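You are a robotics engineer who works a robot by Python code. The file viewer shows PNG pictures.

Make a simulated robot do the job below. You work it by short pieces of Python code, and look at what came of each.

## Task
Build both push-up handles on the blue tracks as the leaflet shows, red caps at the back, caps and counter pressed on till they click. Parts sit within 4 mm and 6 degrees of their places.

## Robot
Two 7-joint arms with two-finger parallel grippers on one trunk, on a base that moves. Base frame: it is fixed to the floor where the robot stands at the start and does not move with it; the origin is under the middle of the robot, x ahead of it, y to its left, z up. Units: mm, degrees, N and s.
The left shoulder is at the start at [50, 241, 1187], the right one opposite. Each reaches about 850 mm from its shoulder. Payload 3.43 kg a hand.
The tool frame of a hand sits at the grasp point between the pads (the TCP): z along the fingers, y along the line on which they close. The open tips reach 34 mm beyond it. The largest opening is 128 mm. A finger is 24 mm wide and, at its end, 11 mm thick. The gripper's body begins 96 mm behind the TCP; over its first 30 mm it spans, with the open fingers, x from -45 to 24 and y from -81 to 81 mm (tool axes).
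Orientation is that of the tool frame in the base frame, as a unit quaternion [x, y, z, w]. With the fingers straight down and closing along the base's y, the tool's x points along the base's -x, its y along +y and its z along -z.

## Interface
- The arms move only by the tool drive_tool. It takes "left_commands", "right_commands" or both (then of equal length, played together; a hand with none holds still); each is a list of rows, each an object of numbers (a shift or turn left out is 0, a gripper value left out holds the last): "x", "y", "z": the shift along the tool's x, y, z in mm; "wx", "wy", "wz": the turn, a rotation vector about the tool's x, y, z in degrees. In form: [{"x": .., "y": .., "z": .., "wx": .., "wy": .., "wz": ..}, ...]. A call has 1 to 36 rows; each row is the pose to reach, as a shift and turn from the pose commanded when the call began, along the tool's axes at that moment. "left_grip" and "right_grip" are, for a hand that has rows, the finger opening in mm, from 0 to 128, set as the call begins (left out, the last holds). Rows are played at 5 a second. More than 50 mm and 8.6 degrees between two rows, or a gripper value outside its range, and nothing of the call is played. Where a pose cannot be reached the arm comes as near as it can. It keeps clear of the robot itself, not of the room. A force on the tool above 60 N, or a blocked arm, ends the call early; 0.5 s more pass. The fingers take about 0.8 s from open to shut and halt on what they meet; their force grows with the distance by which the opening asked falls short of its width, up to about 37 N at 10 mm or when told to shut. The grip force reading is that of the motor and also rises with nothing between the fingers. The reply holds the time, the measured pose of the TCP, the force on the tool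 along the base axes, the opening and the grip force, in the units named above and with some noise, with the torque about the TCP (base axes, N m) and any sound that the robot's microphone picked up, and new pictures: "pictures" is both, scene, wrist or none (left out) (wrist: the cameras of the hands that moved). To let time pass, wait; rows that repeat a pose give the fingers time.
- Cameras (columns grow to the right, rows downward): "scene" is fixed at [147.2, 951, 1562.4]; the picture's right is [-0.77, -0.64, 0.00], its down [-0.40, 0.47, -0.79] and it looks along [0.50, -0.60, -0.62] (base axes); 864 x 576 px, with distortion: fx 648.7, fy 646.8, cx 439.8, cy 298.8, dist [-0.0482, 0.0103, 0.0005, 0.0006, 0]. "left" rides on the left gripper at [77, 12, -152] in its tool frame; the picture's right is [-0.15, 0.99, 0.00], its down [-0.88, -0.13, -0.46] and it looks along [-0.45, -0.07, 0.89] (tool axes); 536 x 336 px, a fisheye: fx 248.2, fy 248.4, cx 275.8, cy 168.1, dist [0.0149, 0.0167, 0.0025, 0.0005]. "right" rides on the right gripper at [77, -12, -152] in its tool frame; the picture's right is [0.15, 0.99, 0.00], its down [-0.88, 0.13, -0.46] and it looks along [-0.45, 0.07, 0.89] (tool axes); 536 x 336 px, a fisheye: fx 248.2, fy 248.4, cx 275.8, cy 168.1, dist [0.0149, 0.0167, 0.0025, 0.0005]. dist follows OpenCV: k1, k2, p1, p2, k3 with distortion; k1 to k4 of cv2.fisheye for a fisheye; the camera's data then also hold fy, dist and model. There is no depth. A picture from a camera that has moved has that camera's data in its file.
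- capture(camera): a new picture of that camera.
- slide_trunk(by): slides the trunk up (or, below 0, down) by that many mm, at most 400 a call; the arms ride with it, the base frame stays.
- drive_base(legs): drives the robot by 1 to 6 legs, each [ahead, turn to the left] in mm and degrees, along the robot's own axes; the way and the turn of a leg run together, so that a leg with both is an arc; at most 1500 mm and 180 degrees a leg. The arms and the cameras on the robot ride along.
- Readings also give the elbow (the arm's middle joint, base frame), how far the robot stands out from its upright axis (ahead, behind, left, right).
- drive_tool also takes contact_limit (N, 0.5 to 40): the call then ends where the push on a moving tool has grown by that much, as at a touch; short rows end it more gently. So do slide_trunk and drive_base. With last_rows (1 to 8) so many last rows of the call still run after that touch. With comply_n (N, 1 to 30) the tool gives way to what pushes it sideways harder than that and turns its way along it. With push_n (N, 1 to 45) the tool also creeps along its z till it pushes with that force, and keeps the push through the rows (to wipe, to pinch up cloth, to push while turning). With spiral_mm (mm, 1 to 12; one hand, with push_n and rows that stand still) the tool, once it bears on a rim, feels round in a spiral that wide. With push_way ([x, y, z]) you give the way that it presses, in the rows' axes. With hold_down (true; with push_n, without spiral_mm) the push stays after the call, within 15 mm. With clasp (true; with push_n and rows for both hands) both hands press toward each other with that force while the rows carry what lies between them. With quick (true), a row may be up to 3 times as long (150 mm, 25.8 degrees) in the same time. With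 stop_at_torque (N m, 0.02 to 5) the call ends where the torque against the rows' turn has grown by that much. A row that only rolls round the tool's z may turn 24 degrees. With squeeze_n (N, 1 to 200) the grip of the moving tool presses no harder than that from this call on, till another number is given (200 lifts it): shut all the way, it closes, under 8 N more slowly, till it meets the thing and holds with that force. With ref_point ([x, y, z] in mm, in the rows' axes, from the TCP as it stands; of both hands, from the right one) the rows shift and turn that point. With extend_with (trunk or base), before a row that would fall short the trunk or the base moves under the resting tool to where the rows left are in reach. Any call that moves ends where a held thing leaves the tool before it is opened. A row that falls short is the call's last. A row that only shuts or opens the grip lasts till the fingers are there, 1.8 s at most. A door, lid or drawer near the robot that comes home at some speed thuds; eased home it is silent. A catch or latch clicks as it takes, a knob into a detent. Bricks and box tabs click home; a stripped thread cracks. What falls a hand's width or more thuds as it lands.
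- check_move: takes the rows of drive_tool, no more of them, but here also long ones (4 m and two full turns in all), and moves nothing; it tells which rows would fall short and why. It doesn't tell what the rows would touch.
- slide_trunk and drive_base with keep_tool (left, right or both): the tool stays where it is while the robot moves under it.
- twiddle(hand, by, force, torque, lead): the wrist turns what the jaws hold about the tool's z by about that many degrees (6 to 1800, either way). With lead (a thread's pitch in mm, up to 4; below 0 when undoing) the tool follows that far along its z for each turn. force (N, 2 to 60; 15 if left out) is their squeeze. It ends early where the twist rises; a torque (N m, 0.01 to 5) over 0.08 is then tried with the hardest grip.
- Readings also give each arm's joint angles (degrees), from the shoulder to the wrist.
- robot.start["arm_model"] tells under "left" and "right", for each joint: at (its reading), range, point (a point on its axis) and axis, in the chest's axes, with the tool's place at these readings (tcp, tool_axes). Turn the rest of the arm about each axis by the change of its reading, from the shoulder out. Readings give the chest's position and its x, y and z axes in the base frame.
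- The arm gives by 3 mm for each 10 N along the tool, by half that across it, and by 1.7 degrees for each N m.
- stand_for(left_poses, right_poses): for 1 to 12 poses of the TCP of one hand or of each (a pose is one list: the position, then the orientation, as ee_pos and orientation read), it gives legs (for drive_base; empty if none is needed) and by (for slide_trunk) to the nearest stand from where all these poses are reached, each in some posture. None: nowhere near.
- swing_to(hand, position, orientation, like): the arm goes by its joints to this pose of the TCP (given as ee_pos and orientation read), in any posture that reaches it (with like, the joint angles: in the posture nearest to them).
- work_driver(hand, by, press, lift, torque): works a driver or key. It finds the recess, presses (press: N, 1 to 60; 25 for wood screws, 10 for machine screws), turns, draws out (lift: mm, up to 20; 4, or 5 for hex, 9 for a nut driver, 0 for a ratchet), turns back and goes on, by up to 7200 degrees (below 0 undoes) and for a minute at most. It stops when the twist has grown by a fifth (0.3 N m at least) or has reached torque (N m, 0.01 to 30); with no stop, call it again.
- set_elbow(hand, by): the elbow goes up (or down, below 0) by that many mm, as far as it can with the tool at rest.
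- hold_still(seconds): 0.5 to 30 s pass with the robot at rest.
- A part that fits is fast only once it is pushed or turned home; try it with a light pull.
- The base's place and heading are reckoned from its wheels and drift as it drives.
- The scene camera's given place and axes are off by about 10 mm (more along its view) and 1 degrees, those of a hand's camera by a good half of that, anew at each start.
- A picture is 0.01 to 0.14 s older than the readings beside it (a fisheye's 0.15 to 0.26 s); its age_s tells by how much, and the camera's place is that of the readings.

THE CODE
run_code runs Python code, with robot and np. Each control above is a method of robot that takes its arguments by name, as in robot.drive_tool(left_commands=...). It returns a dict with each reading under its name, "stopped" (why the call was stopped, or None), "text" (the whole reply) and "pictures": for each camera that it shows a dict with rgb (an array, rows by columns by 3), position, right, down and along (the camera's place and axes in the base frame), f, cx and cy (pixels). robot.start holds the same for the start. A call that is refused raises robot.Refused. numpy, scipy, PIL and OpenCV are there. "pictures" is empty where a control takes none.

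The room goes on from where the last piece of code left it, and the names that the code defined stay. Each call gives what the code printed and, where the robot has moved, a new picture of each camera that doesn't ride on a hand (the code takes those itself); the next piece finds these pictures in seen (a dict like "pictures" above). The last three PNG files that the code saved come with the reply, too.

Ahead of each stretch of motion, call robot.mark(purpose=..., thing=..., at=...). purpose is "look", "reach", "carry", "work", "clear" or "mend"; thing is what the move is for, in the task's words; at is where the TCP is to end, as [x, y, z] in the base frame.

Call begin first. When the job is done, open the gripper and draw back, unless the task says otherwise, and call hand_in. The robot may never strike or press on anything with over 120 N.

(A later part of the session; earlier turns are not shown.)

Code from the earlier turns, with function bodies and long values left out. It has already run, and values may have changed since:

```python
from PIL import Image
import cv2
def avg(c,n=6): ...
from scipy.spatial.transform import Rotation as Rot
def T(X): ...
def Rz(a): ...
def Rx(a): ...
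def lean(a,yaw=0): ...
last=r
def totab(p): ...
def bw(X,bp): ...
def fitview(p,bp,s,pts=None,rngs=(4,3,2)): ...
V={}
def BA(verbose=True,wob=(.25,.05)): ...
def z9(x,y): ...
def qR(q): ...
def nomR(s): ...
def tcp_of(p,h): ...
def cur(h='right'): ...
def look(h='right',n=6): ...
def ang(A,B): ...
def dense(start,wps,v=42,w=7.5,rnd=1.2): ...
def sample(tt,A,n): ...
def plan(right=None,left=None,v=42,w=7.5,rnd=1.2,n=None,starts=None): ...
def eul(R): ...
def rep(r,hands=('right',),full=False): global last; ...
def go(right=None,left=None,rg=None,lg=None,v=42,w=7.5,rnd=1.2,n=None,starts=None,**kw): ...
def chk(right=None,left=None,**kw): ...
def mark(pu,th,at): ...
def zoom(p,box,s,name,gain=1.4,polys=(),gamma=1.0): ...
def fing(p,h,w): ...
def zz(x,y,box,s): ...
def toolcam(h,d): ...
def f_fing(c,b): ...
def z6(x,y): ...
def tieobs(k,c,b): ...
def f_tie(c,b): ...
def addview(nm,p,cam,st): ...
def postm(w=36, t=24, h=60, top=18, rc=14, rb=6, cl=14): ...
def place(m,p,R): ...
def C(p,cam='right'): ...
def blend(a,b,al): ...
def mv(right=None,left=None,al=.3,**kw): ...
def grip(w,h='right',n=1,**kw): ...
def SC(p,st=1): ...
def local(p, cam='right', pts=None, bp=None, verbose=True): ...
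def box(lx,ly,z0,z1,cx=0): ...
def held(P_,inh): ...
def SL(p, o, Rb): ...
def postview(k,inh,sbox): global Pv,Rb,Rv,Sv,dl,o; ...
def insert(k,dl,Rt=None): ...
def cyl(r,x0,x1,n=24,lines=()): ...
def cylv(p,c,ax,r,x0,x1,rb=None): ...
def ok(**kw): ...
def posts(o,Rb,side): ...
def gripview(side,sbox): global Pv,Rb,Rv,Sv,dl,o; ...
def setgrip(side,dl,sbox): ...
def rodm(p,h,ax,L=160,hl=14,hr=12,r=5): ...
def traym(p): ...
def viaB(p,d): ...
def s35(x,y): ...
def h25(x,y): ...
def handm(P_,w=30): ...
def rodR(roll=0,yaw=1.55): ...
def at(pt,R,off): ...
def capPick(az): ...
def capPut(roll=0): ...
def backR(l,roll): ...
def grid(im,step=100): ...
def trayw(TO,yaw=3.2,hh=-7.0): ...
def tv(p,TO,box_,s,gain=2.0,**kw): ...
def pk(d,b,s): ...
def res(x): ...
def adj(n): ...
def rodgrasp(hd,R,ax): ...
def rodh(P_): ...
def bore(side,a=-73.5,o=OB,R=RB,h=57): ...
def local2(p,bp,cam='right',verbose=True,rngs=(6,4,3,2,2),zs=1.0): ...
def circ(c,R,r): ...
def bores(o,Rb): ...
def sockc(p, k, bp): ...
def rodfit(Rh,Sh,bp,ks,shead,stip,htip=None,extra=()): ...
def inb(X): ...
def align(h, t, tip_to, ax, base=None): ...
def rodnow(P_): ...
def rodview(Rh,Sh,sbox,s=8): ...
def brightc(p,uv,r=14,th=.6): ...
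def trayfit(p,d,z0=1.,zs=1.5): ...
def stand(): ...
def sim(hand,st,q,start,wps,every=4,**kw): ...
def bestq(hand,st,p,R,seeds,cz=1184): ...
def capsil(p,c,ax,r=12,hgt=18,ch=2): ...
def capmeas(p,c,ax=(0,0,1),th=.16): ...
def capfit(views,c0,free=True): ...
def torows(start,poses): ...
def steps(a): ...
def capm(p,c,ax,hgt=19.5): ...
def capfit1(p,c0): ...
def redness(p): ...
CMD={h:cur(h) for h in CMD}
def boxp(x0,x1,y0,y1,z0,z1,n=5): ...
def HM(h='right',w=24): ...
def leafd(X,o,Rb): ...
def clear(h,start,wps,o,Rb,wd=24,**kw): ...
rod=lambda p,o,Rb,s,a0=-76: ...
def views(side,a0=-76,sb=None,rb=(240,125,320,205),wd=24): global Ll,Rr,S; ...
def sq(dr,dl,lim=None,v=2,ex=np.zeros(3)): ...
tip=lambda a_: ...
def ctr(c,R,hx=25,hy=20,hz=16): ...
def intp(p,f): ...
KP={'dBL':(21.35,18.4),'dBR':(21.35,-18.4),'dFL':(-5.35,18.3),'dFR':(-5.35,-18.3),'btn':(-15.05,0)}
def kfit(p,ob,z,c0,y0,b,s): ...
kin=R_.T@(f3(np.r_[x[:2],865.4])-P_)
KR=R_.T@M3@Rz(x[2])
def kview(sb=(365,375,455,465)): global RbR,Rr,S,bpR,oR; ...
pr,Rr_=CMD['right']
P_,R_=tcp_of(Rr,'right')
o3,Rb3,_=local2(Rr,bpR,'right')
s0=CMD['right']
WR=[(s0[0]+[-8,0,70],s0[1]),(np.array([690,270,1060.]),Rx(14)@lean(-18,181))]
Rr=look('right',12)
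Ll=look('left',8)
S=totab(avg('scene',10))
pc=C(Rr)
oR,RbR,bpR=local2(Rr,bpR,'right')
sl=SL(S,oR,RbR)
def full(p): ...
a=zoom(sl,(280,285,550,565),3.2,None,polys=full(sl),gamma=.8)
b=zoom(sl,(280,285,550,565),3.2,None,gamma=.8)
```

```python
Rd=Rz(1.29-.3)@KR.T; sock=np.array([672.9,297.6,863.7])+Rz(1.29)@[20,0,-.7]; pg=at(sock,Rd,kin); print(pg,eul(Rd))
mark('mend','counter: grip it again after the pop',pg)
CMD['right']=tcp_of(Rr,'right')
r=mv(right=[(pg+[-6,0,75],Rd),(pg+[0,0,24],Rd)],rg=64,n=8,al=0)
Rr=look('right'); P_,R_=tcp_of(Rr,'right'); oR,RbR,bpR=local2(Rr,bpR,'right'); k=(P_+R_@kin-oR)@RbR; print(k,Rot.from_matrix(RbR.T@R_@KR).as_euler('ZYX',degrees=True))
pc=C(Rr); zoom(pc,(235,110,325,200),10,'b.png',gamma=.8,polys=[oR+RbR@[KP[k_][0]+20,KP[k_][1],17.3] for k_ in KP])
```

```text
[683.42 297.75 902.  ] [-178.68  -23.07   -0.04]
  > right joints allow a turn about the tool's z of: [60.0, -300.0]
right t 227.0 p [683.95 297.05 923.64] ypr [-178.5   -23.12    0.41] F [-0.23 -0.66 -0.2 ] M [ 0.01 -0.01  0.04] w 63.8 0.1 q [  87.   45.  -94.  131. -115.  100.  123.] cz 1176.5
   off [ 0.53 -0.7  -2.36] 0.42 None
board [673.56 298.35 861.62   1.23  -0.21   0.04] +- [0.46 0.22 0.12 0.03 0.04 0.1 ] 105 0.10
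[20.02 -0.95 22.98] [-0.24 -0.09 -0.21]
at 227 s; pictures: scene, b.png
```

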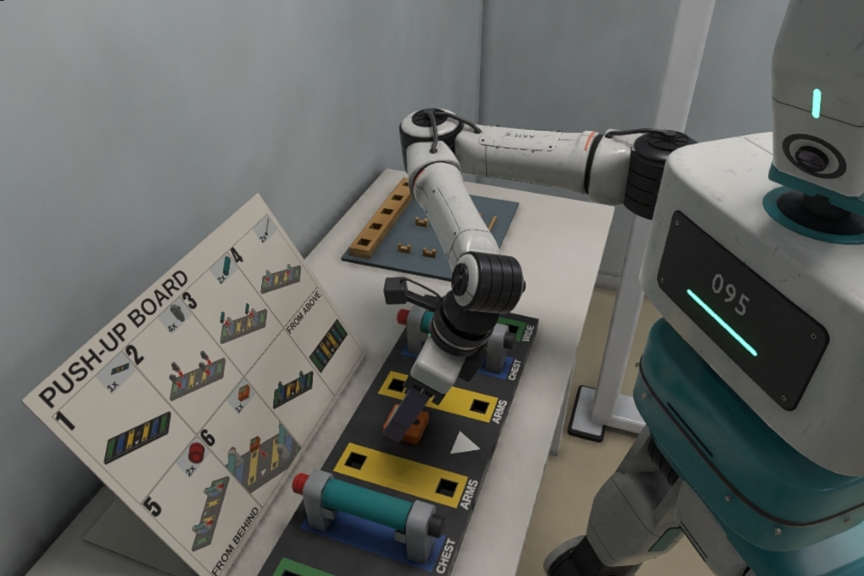

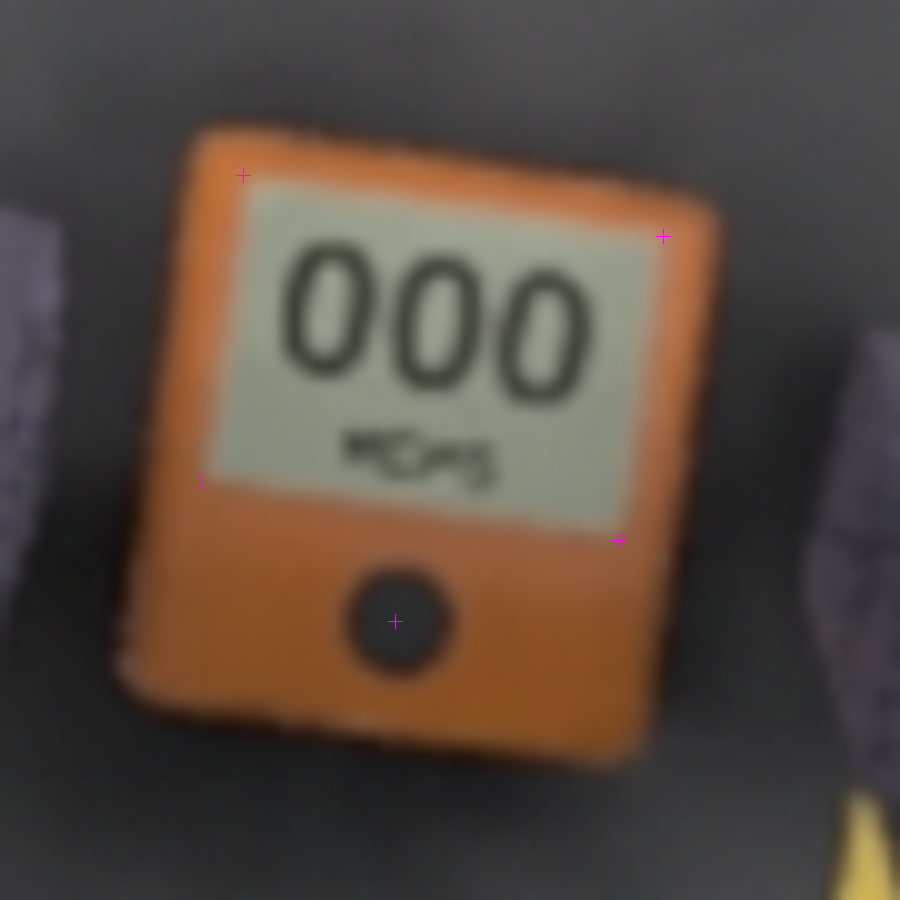

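```python
pr,Rr_=CMD['right']
r=mv(right=[(pr+RbR@[0,.7,-23.3],Rr_)],v=8,al=0)
r=grip(30)
def kpos():
    global Rr,oR,RbR,bpR
    Rr=look('right'); P_,R_=tcp_of(Rr,'right'); oR,RbR,bpR=local2(Rr,bpR,'right',verbose=False); k=(P_+R_@kin-oR)@RbR; print('counter(hand model)',k,Rot.from_matrix(RbR.T@R_@KR).as_euler('ZYX',degrees=True))
    return k,zoom(C(Rr),(235,110,325,200),8,None,gamma=.8,polys=[P_+R_@(kin+KR@[*KP[k],17.9]) for k in KP])
k0,a=kpos(); home=CMD['right']
r=mv(right=[(home[0]+[0,0,2.5],home[1])],n=2,al=0)
k1,b=kpos(); Image.fromarray(np.hstack([a,b])).save('b.png')
```

```text
> right joints allow a turn about the tool's z of: [60.0, -310.0]
right t 228.2 p [684.18 296.72 902.05] ypr [-178.46  -23.08    0.45] F [-0.26 -0.12 -0.9 ] M [ 0.02  0.02 -0.02] w 63.8 0.1 q [  84.   45.  -96.  130. -119.   98.  124.] cz 1176.5
   off [ 0.79 -1.65 -0.64] 0.45 None
  > right joints allow a turn about the tool's z of: [60.0, -310.0]
right t 229.0 p [684.26 296.69 901.85] ypr [-178.45  -23.08    0.45] F [-0.1  -0.28  0.4 ] M [0.01 0.01 0.  ] w 44.9 37.1 q [  84.   45.  -96.  130. -119.   98.  123.] cz 1176.5
counter(hand model) [20.88 -0.04 -0.42] [-0.24  0.   -0.2 ]
  > right joints allow a turn about the tool's z of: [60.0, -310.0]
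right t 229.8 p [683.76 297.28 903.94] ypr [-178.43  -23.09    0.42] F [ 0.29  0.22 -0.8 ] M [-0.    0.02 -0.04] w 44.9 36.8 q [  84.   45.  -96.  130. -118.   98.  123.] cz 1176.5
   off [ 0.37 -1.09 -1.25] 0.43 None
counter(hand model) [20.77 -0.01  0.74] [-0.23 -0.   -0.18]
at 230 s; pictures: scene, b.png
```

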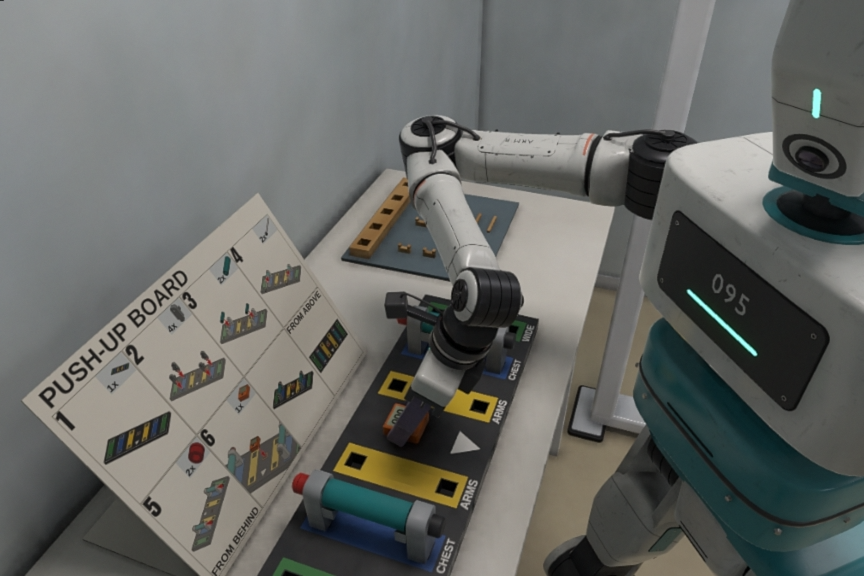

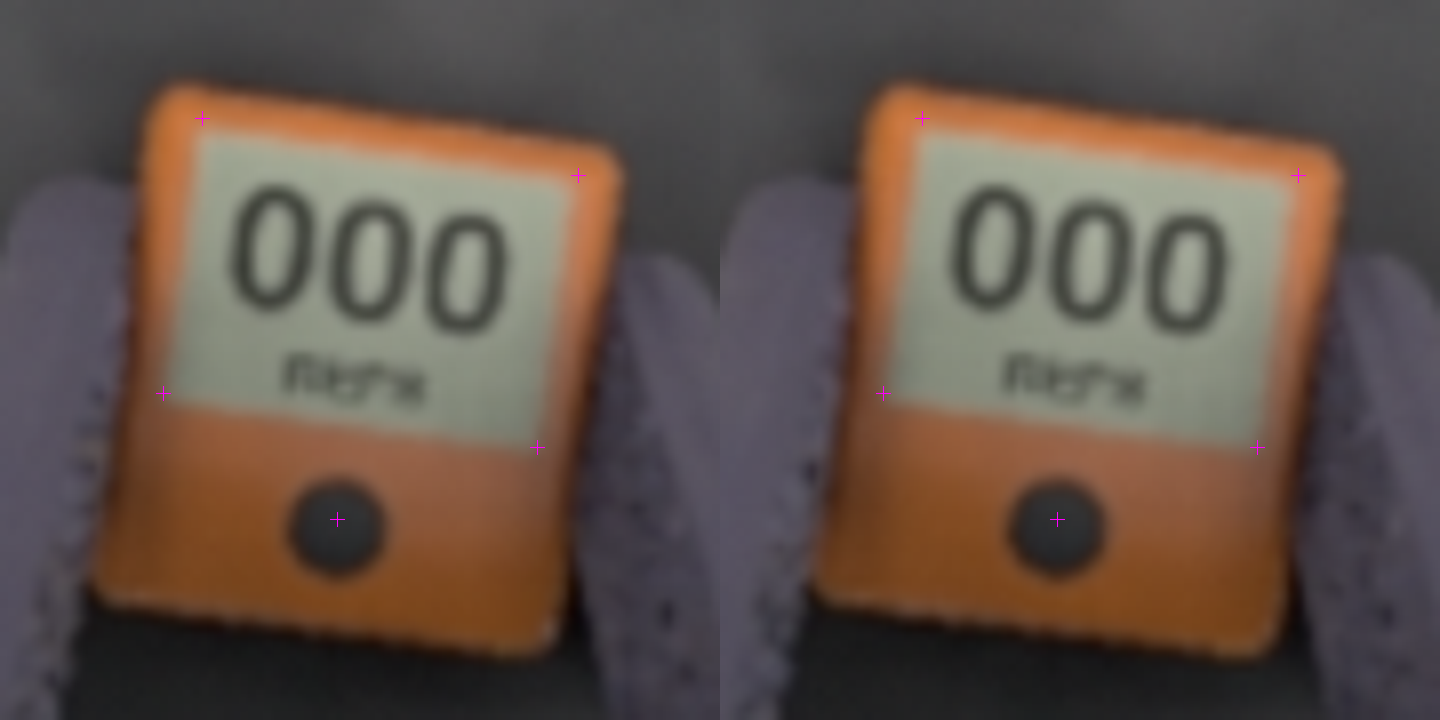

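```python
mark('mend','counter: lift clear and press home again',home[0])
r=mv(right=[(home[0]+RbR@[0,0,16],home[1])],v=6,al=0)
k2,a=kpos()
dl=np.r_[(k0-k2)[:2],0]; print(dl)
r=mv(right=[(home[0]+RbR@(dl+[0,0,12]),home[1]),(home[0]+RbR@(dl*.5+[0,0,-4]),home[1])],v=2.5,al=0,contact_limit=18)
k3,b=kpos(); Image.fromarray(np.hstack([a,b])).save('b.png')
```

```text
> right joints allow a turn about the tool's z of: [60.0, -310.0]
right t 230.9 p [683.68 296.97 917.15] ypr [-178.49  -23.1     0.47] F [-0.27 -0.75  0.1 ] M [-0.02 -0.02  0.06] w 44.9 36.9 q [  86.   45.  -94.  131. -116.  100.  123.] cz 1176.5
   off [ 0.3  -1.47 -1.54] 0.47 None
counter(hand model) [20.45 -0.11 13.25] [-0.24 -0.1  -0.19]
[0.42 0.06 0.  ]
  > right joints allow a turn about the tool's z of: [60.0, -310.0]
right t 233.1 p [684.47 298.25 901.65] ypr [-178.55  -23.37    0.2 ] F [-1.19 -2.76  8.8 ] M [ 0.05 -0.03 -0.01] w 44.9 37.4 q [  84.   45.  -96.  130. -119.   98.  123.] cz 1176.2
   off [ 0.87 -0.14  2.95] 0.37 None
counter(hand model) [21.32  0.08 -0.72] [-0.27 -0.22 -0.11]
at 233 s; pictures: scene, b.png
```

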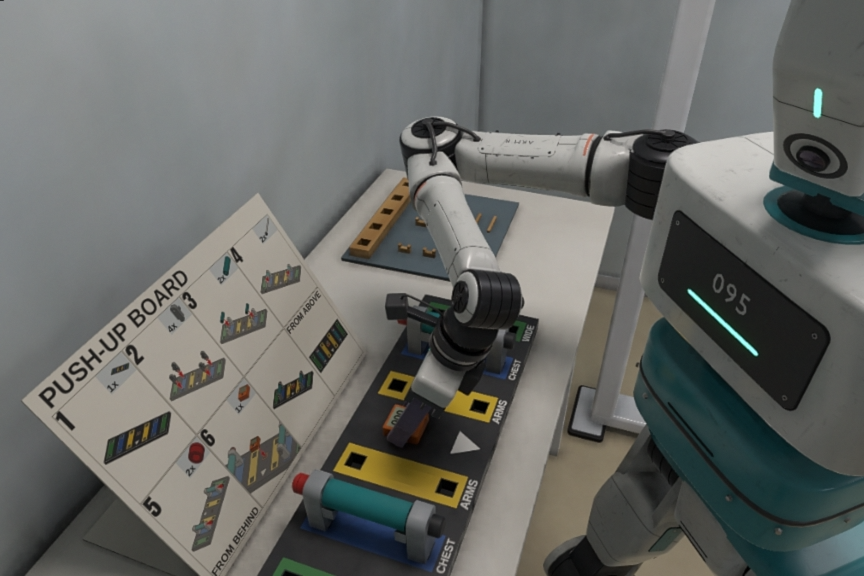

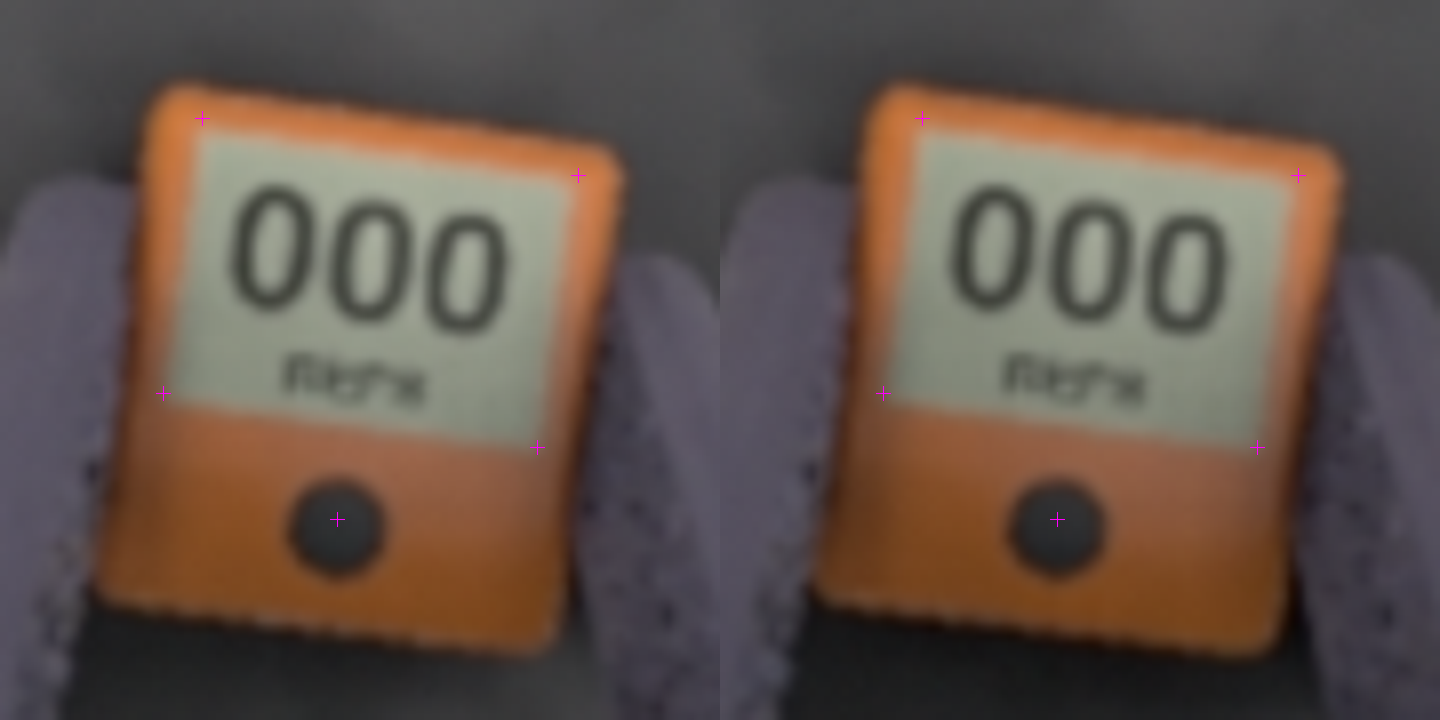

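```python
pr,Rr_=CMD['right']
r=mv(right=[(pr+RbR@[-.5,-.5,-3.5],Rr_)],n=3,al=0)
k3,b=kpos()
```

```text
> right joints allow a turn about the tool's z of: [60.0, -310.0]
right t 233.8 p [683.23 297.43 900.68] ypr [-178.68  -23.63    0.11] F [ 0.7  -3.11 15.1 ] M [-0.05 -0.07  0.01] w 44.9 37.1 q [  84.   45.  -96.  130. -120.   98.  124.] cz 1176.2
   off [ 0.11 -0.44  5.49] 0.57 None
counter(hand model) [21.26  0.09 -0.84] [-0.3  -0.46  0.09]
at 234 s; pictures: scene
```

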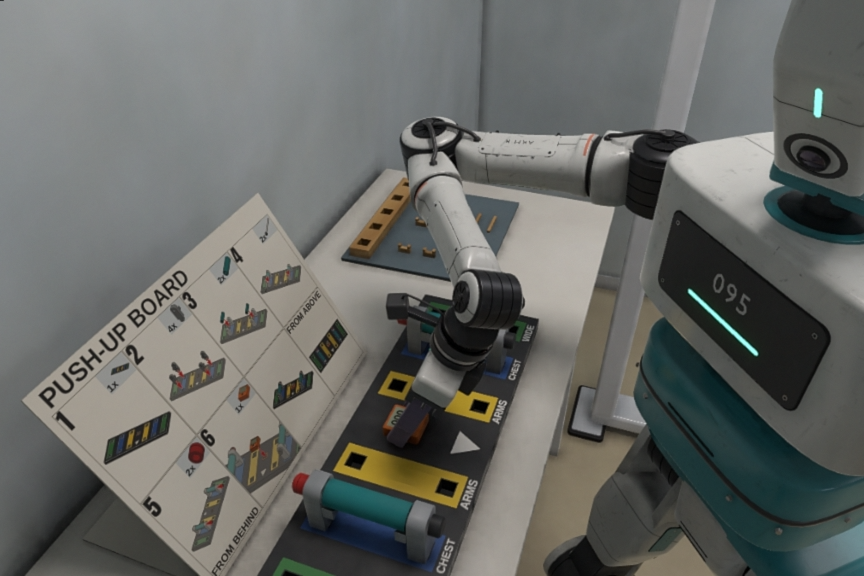

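```python
r=mv(right=[(home[0]+[0,0,2.8],home[1])],n=3,al=0)
k1,_=kpos(); F=T(r['right_contact_force'])
if F[2]>-2:
    r=mv(right=[(home[0]+RbR@[0,0,55],home[1])],v=12,al=0)
    k2,a=kpos(); Image.fromarray(a).save('b.png')
```

```text
> right joints allow a turn about the tool's z of: [60.0, -310.0]
right t 234.8 p [685.33 297.35 904.64] ypr [-178.45  -23.11    0.43] F [ 1.18  0.64 -1.  ] M [-0.02 -0.02 -0.04] w 44.9 37.5 q [  84.   45.  -95.  130. -119.   99.  123.] cz 1175.7
   off [ 1.94 -1.02 -0.85] 0.44 None
counter(hand model) [21.15  0.15  1.16] [-0.25 -0.01 -0.23]
  > right joints allow a turn about the tool's z of: [50.0, -300.0]
right t 236.5 p [684.25 297.94 957.03] ypr [-178.43  -23.13    0.36] F [-0.82  0.08  0.6 ] M [-0.01  0.   -0.02] w 44.9 36.8 q [  88.   46.  -90.  131. -111.  103.  122.] cz 1184.3
   off [ 0.89 -0.63 -0.67] 0.38 None
counter(hand model) [20.24  0.34 54.28] [-0.18 -0.1  -0.13]
at 236 s; pictures: scene, b.png
```

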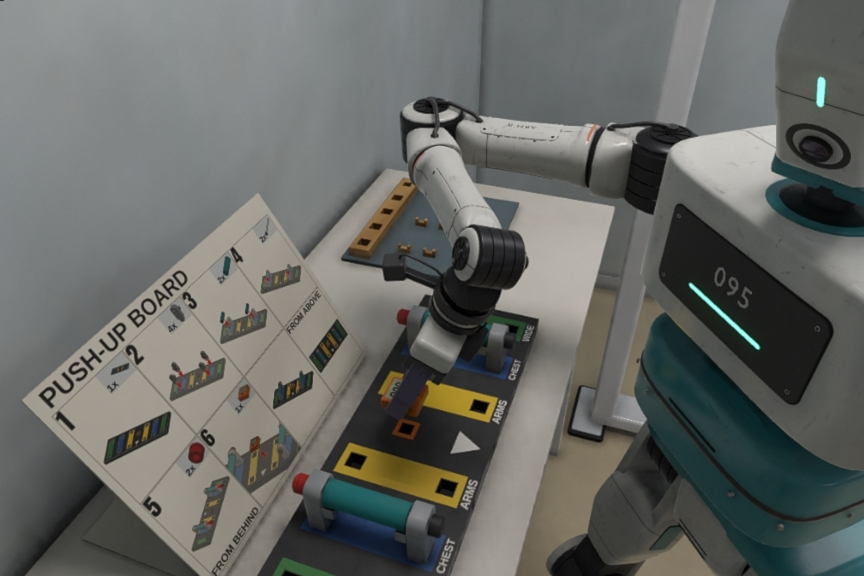

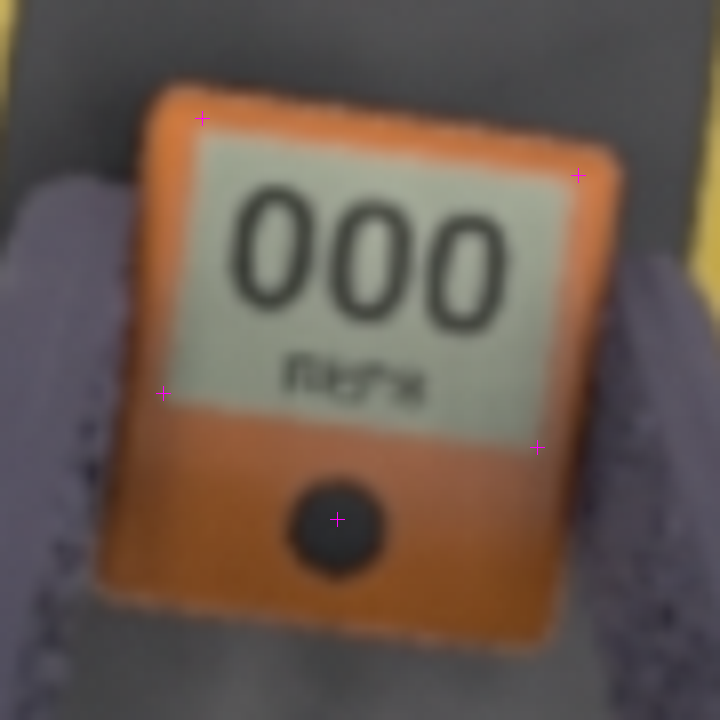

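```python
kt=np.array([20.95,-.3,0])
pr,Rr_=CMD['right']
r=mv(right=[(pr+RbR@[.2,-.7,17-k2[2]],Rr_)],v=10,al=0)
k3,_=kpos(); dl=np.r_[(kt-k3)[:2],0]; print(dl); assert np.linalg.norm(dl)<2.5
pr,Rr_=CMD['right']
r=mv(right=[(pr+RbR@(dl+[0,0,-3]),Rr_),(pr+RbR@(dl+[0,0,-k3[2]-.7-3.8]),Rr_)],v=2.5,al=0,contact_limit=16)
k4,a=kpos(); Image.fromarray(a).save('b.png')
```

```text
> right joints allow a turn about the tool's z of: [60.0, -310.0]
right t 238.0 p [683.86 297.27 918.15] ypr [-178.43  -23.12    0.46] F [-0.33 -0.63 -0.3 ] M [-0.01  0.03  0.01] w 44.9 37.1 q [  84.   45.  -94.  131. -118.  100.  123.] cz 1184.3
   off [ 0.31 -0.45 -2.27] 0.46 None
counter(hand model) [20.83 -0.41 19.17] [-0.27 -0.11 -0.19]
[0.12 0.11 0.  ]
  > right joints allow a turn about the tool's z of: [60.0, -310.0]
right t 240.6 p [684.46 298.22 901.3 ] ypr [-178.59  -23.46    0.05] F [ 1.2  -2.01 12.9 ] M [ 0.05 -0.08  0.03] w 44.9 37.2 q [  81.   45.  -95.  130. -122.   98.  123.] cz 1184.5
   off [0.82 0.5  4.56] 0.40 None
counter(hand model) [21.32 -0.24 -0.85] [-0.27 -0.34  0.06]
at 241 s; pictures: scene, b.png
```

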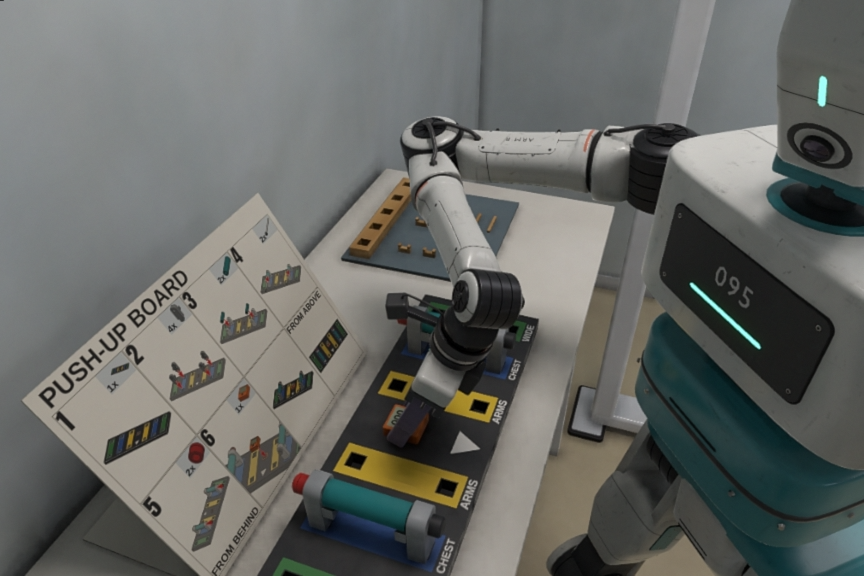

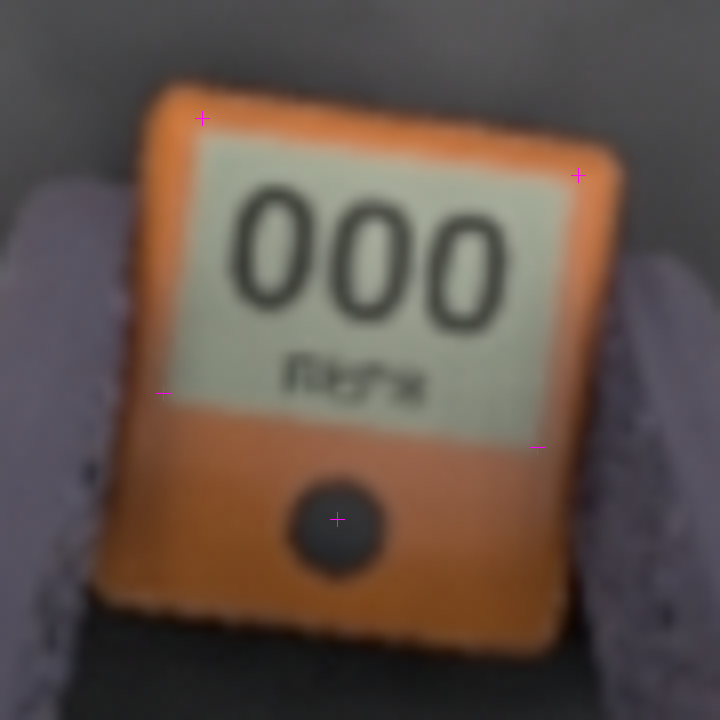

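```python
print(r['text'])
k=kview()
print(robot.capture(camera='right')['text'])
```

```text
clock: 240.6
left_ee_pos: [210.2, 722.3, 1039.2]
left_orientation: [-0.196, 0.901, -0.358, 0.149]
left_contact_force: [0.5, 0.6, -0.3]
left_ft_torque: [-0.01, 0.0, -0.01]
left_width: 70.2
left_gripper_force: 0.0
left_joint angles: [86.2, 59.8, -81.4, 96.0, 133.3, -85.6, 1.9]
left_elbow: [-151.8, 723.6, 1174.8]
right_ee_pos: [543.5, 507.6, 901.3]
right_orientation: [0.963, 0.176, 0.2, -0.037]
right_contact_force: [1.8, -1.5, 12.9]
right_ft_torque: [0.07, -0.06, 0.03]
right_width: 44.9
right_gripper_force: 37.2
right_joint angles: [81.4, 45.3, -95.4, 130.0, -121.5, 98.3, 123.3]
right_elbow: [688.8, 286.0, 1145.4]
right joints allow a turn about the tool's z of: [60.0, -310.0]
trunk travel left (down, up): [-355.0, 46.0]
robot x, y, heading: [162.5, 277.7, 58.9]
stands out: [530.0, 280.0, 564.0, 508.0]
chest position: [160.7, 276.1, 1184.5]
chest axes: [[0.513, 0.8584, 0.001], [-0.8584, 0.513, -0.0002], [-0.0007, -0.0008, 1.0]]
board [672.7  298.72 863.17   1.32  -0.14  -0.06] +- [0.39 0.16 0.08 0.03 0.03 0.1 ] 99 0.10
counter in board [21.31 -0.23 -0.83] [-0.27 -0.33  0.06]
taken
at 241 s; pictures: b.png, c.png, l.png
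```

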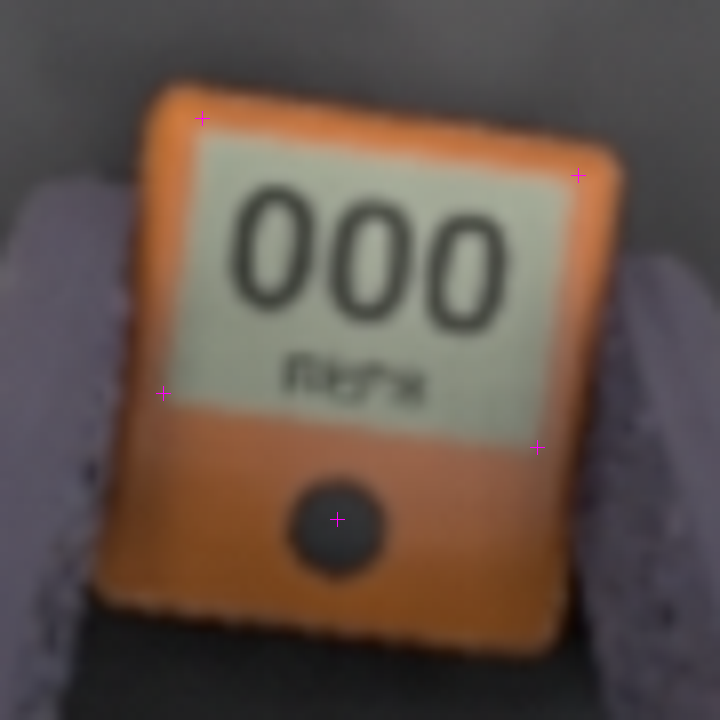

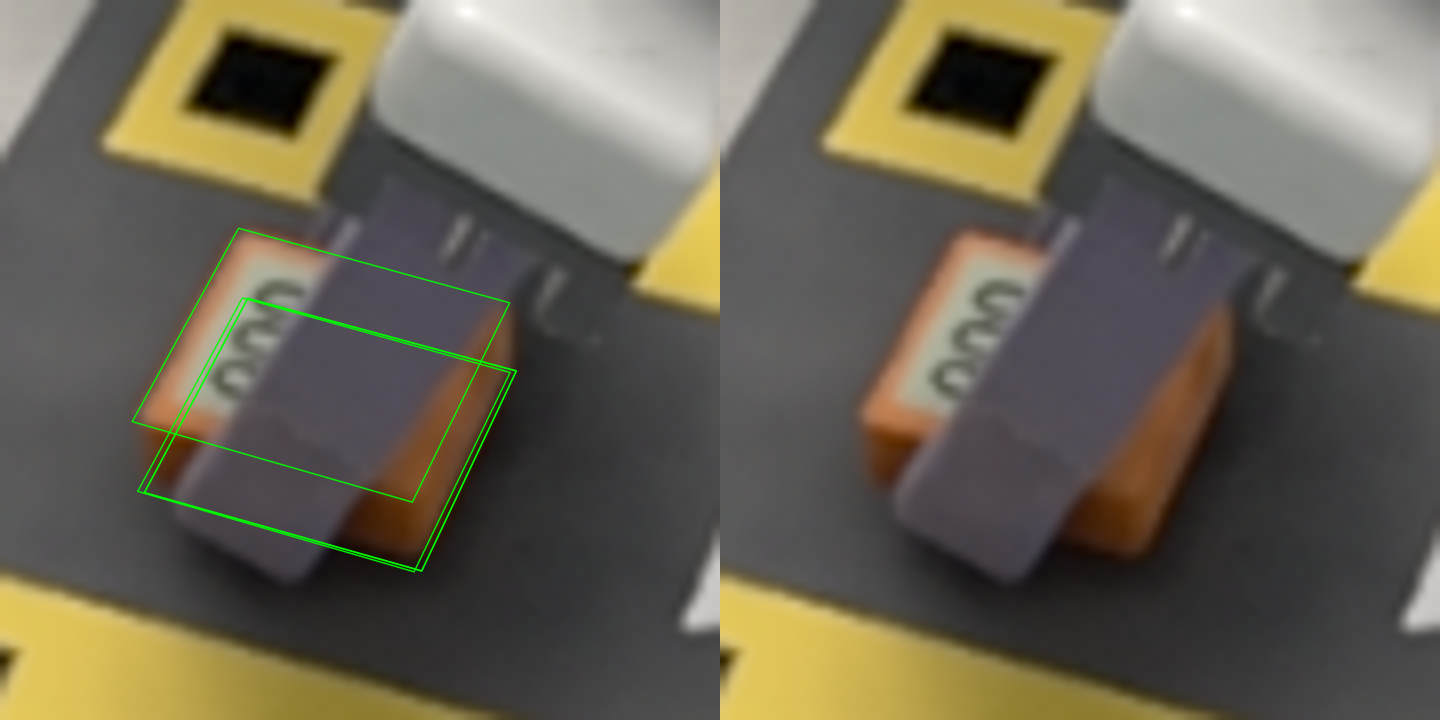

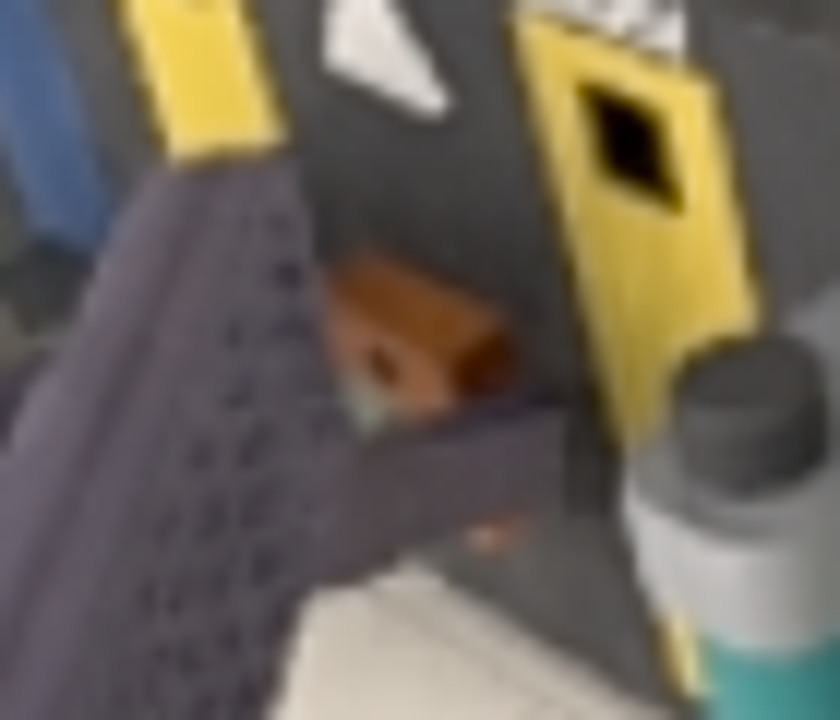

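```python
def crop(p): 
    g=p['rgb'].mean(2).astype(np.float32); return cv2.resize(g[110:200,235:325],None,fx=4,fy=4,interpolation=cv2.INTER_CUBIC)
a=crop(V['R51']); b=crop(look('right',16))
nz=lambda x:(x/cv2.GaussianBlur(x,(0,0),14)).astype(np.float32)
mask=np.zeros(a.shape,np.uint8); cv2.fillPoly(mask,[np.array([[88,54],[300,84],[268,300],[62,278]])],1)
W=np.eye(2,3,dtype=np.float32); W[1,2]=5
cc_,W=cv2.findTransformECC(nz(a),nz(b),W,cv2.MOTION_AFFINE,(3,200,1e-7),mask,1); print(cc_,W.tolist(),'closer by mm',(np.array([W[0,0],W[1,1]])-1)*191)
P_,R_=tcp_of(Rr,'right'); sl=SL(S,oR,RbR)
for y in (-23,23): print((P_+R_@[-12,y,34]-oR)@RbR)
zoom(sl,(380,405,440,460),14,'c.png',gamma=.6,polys=[np.array([[12,-33,0],[12,-33,34],[-12,-33,34],[-12,-33,0]])@R_.T+P_,np.array([[-12,-33,34],[-12,-23,34],[-12,-23,0]])@R_.T+P_,np.array([[-5,33,0],[45,33,0],[45,23,0],[-5,23,0]])@RbR.T+oR])
```

```text
0.9956123223933213 [[1.0050069093704224, -0.0026807012036442757, -0.7237586975097656], [0.0008162114536389709, 1.0027161836624146, 4.278805732727051]] closer by mm [0.96 0.52]
[14.06 22.7   2.18]
[ 14.12 -23.3    2.11]
at 241 s; pictures: c.png
```

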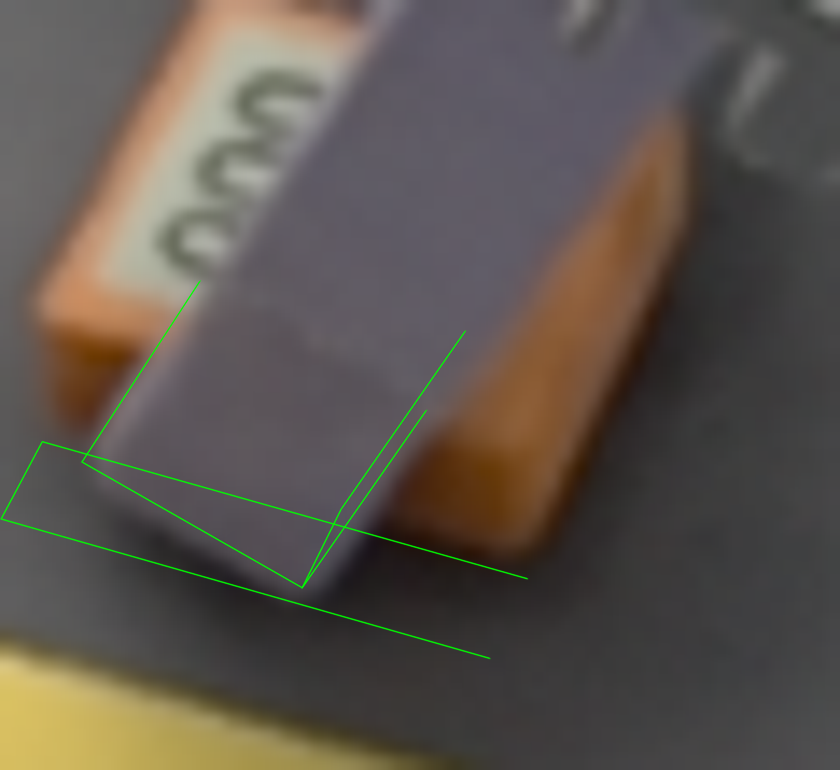

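```python
pr,Rr_=CMD['right']
mark('mend','counter: grip higher so the fingertips clear the board, press home',pr+[0,0,9])
r=mv(right=[(pr+[0,-.4,5.2],Rr_)],n=2,al=0)
r=grip(54)
r=mv(right=[(pr+[-.5,-.4,10.5],Rr_)],n=2,al=0)
r=grip(30)
k5,a=kpos(); home=CMD['right']; assert 2<k5[2]<7
r=mv(right=[(home[0]+[0,0,-5.5],home[1])],n=4,al=0,contact_limit=18)
k6,b=kpos(); Image.fromarray(np.hstack([a,b])).save('b.png')
```

```text
> right joints allow a turn about the tool's z of: [60.0, -310.0]
right t 241.3 p [683.9  297.66 901.37] ypr [-178.57  -23.33    0.29] F [ 0.22 -0.29  1.8 ] M [ 0.02 -0.04  0.03] w 44.9 36.6 q [  82.   45.  -95.  130. -121.   98.  123.] cz 1182.9
   off [ 0.26  0.34 -0.57] 0.40 None
  > right joints allow a turn about the tool's z of: [60.0, -310.0]
right t 242.0 p [684.88 296.61 901.47] ypr [-178.58  -23.3     0.25] F [-0.53 -1.51  1.6 ] M [0.07 0.07 0.05] w 53.7 0.0 q [  82.   46.  -95.  130. -121.   98.  123.] cz 1183.1
  > right joints allow a turn about the tool's z of: [60.0, -310.0]
right t 242.7 p [682.57 297.43 906.28] ypr [-178.45  -23.29    0.29] F [ 0.38  0.18 -0.2 ] M [-0.02  0.01  0.  ] w 53.8 0.2 q [  82.   46.  -95.  130. -120.   99.  123.] cz 1183.1
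   off [-0.57  0.11 -0.97] 0.39 None
  > right joints allow a turn about the tool's z of: [60.0, -310.0]
right t 243.5 p [683.17 297.1  907.28] ypr [-178.53  -23.26    0.28] F [0.18 1.42 0.5 ] M [0.01 0.01 0.  ] w 44.7 37.0 q [  82.   45.  -95.  130. -120.   99.  123.] cz 1183.1
counter(hand model) [20.54 -0.76  3.98] [-0.2  -0.23 -0.02]
  > right joints allow a turn about the tool's z of: [60.0, -310.0]
  > heard: snap
right t 244.7 p [684.05 296.45 904.16] ypr [-178.4   -23.34    0.72] F [-1.25  0.66 11.9 ] M [-0.2   0.05  0.05] w 44.7 36.6 q [  82.   45.  -95.  130. -120.   99.  123.] cz 1184.7
   off [ 0.91 -0.86  2.41] 0.75 None
counter(hand model) [20.51 -0.26  2.59] [-0.22 -0.27 -0.41]
at 245 s; pictures: scene, b.png
```

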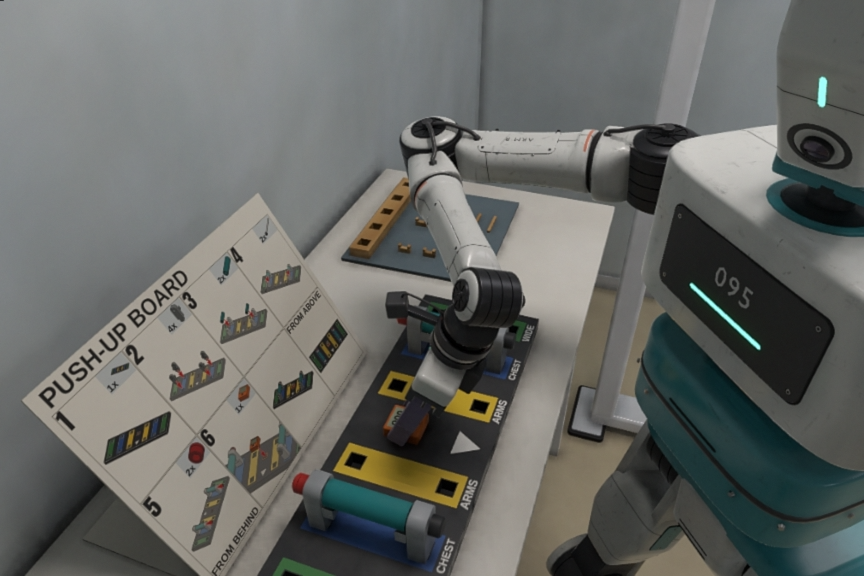

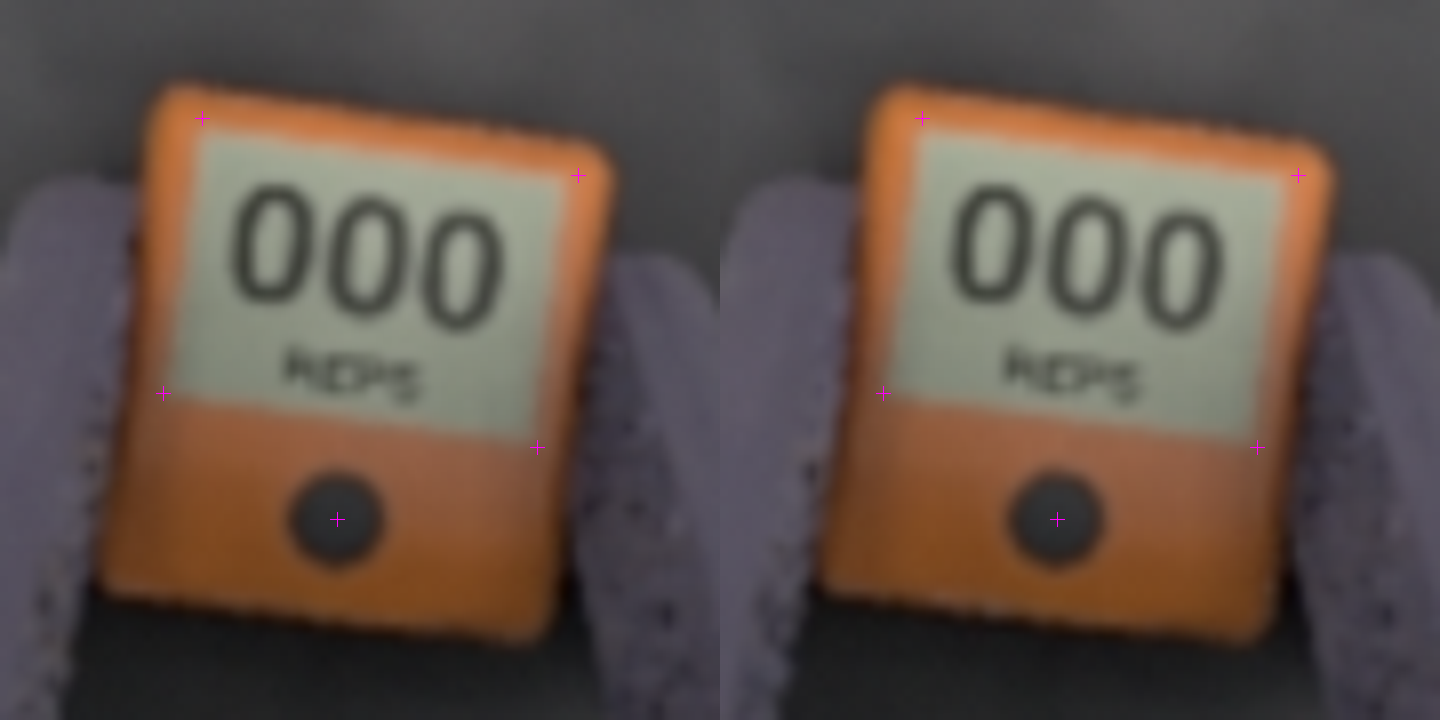

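```python
pr,Rr_=CMD['right']
mark('work','light pull on the counter to check it holds',pr+[0,0,6.3])
r=mv(right=[(pr+[0,0,6.3],Rr_)],n=3,al=0)
k7,b=kpos()
```

```text
> right joints allow a turn about the tool's z of: [60.0, -310.0]
right t 245.7 p [684.09 296.41 904.17] ypr [-178.4   -23.26    0.69] F [-1.36  3.35 -0.8 ] M [-0.25 -0.25  0.02] w 44.7 37.3 q [  82.   45.  -95.  130. -120.   99.  123.] cz 1183.9
   off [ 0.94 -0.91 -3.88] 0.70 None
counter(hand model) [20.53 -0.26  2.57] [-0.22 -0.25 -0.4 ]
at 246 s; pictures: scene
```

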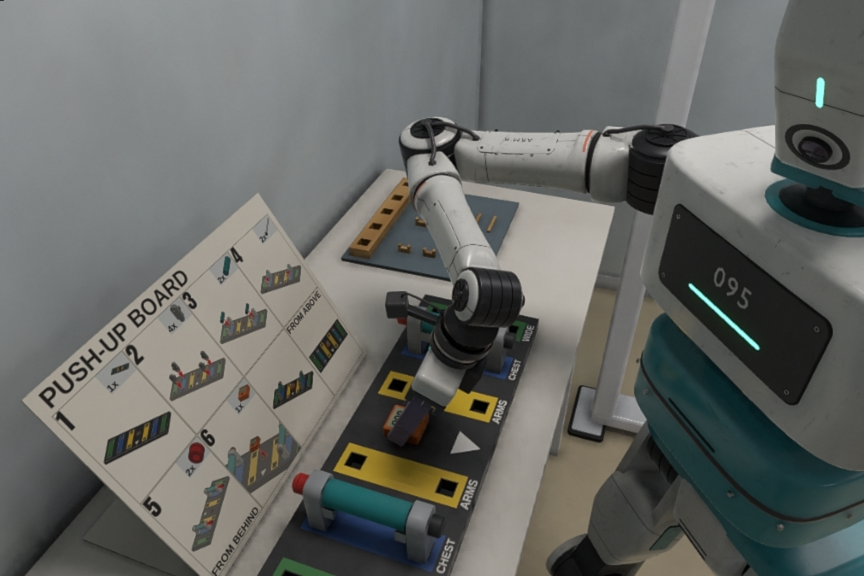

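```python
pr,Rr_=CMD['right']
r=mv(right=[(pr+[0,.4,1.3],Rr_)],n=2,al=0); heard=r['text']
k8,b=kpos()
assert 'pop' not in heard and abs(k8[2]-k7[2])<.3
mark('clear','counter',WR[-1][0])
r=mv(right=[(pr+[0,.4,-.8],Rr_)],n=2,al=0); heard+=r['text']
r=grip(80); heard+=r['text']; print('pop' in heard)
```

```text
> right joints allow a turn about the tool's z of: [60.0, -310.0]
right t 246.1 p [682.28 296.59 905.18] ypr [-178.35  -23.17    0.66] F [-0.86  1.15 -2.2 ] M [0.01 0.05 0.01] w 44.7 36.7 q [  82.   45.  -95.  130. -120.   99.  123.] cz 1184.0
   off [-0.86 -1.12 -4.16] 0.65 None
counter(hand model) [20.51 -0.24  2.6 ] [-0.23 -0.21 -0.39]
  > right joints allow a turn about the tool's z of: [60.0, -310.0]
  > heard: pop
right t 247.0 p [683.56 296.73 905.65] ypr [-178.51  -23.33    0.16] F [0.7  0.49 1.  ] M [-0.   -0.03 -0.01] w 44.7 37.0 q [  82.   45.  -95.  130. -121.   99.  123.] cz 1184.2
   off [ 0.42 -0.99 -1.6 ] 0.33 None
  > right joints allow a turn about the tool's z of: [60.0, -310.0]
right t 247.7 p [683.49 296.68 905.56] ypr [-178.5   -23.29    0.21] F [-0.12  0.26  1.1 ] M [-0.03 -0.01 -0.01] w 80.1 0.0 q [  82.   45.  -94.  130. -120.   99.  123.] cz 1184.1
True
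at 248 s; pictures: scene
```

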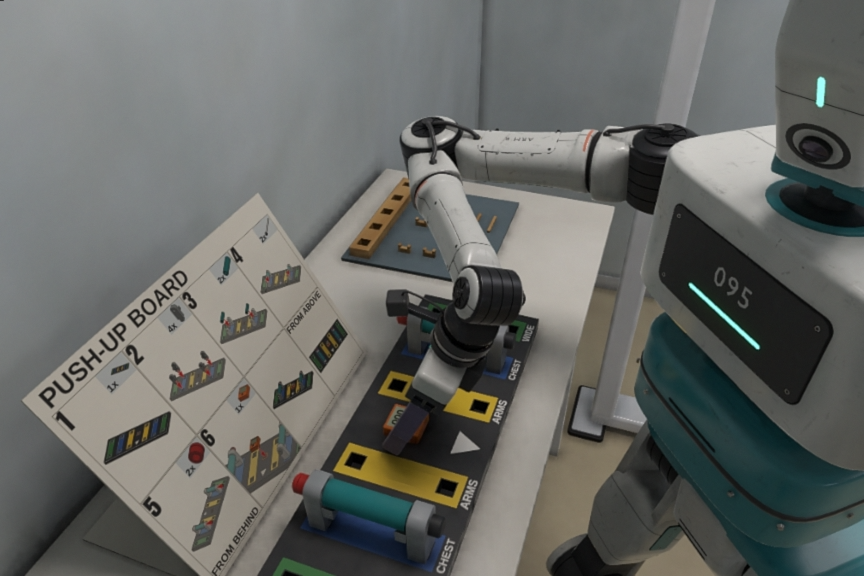

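```python
k,a=kpos()
pr,Rr_=CMD['right']
mark('mend','counter: lift clear and press home again',pr)
Rn=Rx(-.35)@Rr_
r=mv(right=[(pr+RbR@[0,-.26-k[1]+.24,.8],Rn)],rg=30,n=4,al=0)
if r['right_gripper_force']<30: r=grip(30)
k0,a=kpos(); home=CMD['right']
r=mv(right=[(home[0]+RbR@[0,0,32],Rn)],v=8,al=0)
k2,b=kpos(); Image.fromarray(np.hstack([a,b])).save('b.png')
```

```text
counter(hand model) [20.53 -0.65  3.9 ] [-0.22 -0.3  -0.02]
  > right joints allow a turn about the tool's z of: [60.0, -310.0]
right t 249.1 p [683.88 296.61 907.08] ypr [-178.47  -23.24    0.24] F [ 0.53 -0.29 -0.1 ] M [ 0.03  0.01 -0.02] w 44.6 37.1 q [  82.   45.  -94.  130. -120.   99.  123.] cz 1184.1
   off [ 0.75 -1.74 -0.96] 0.22 None
counter(hand model) [20.52 -0.54  4.15] [-0.23 -0.21 -0.  ]
  > right joints allow a turn about the tool's z of: [50.0, -300.0]
right t 250.7 p [683.07 297.97 938.19] ypr [-178.37  -23.01    0.57] F [-0.32  0.01 -0.9 ] M [0.   0.01 0.03] w 44.6 37.5 q [  86.   45.  -92.  131. -115.  101.  122.] cz 1184.5
   off [-0.08 -0.52 -1.85] 0.23 None
counter(hand model) [20.56  0.22 35.11] [-0.18 -0.05 -0.27]
at 251 s; pictures: scene, b.png
```

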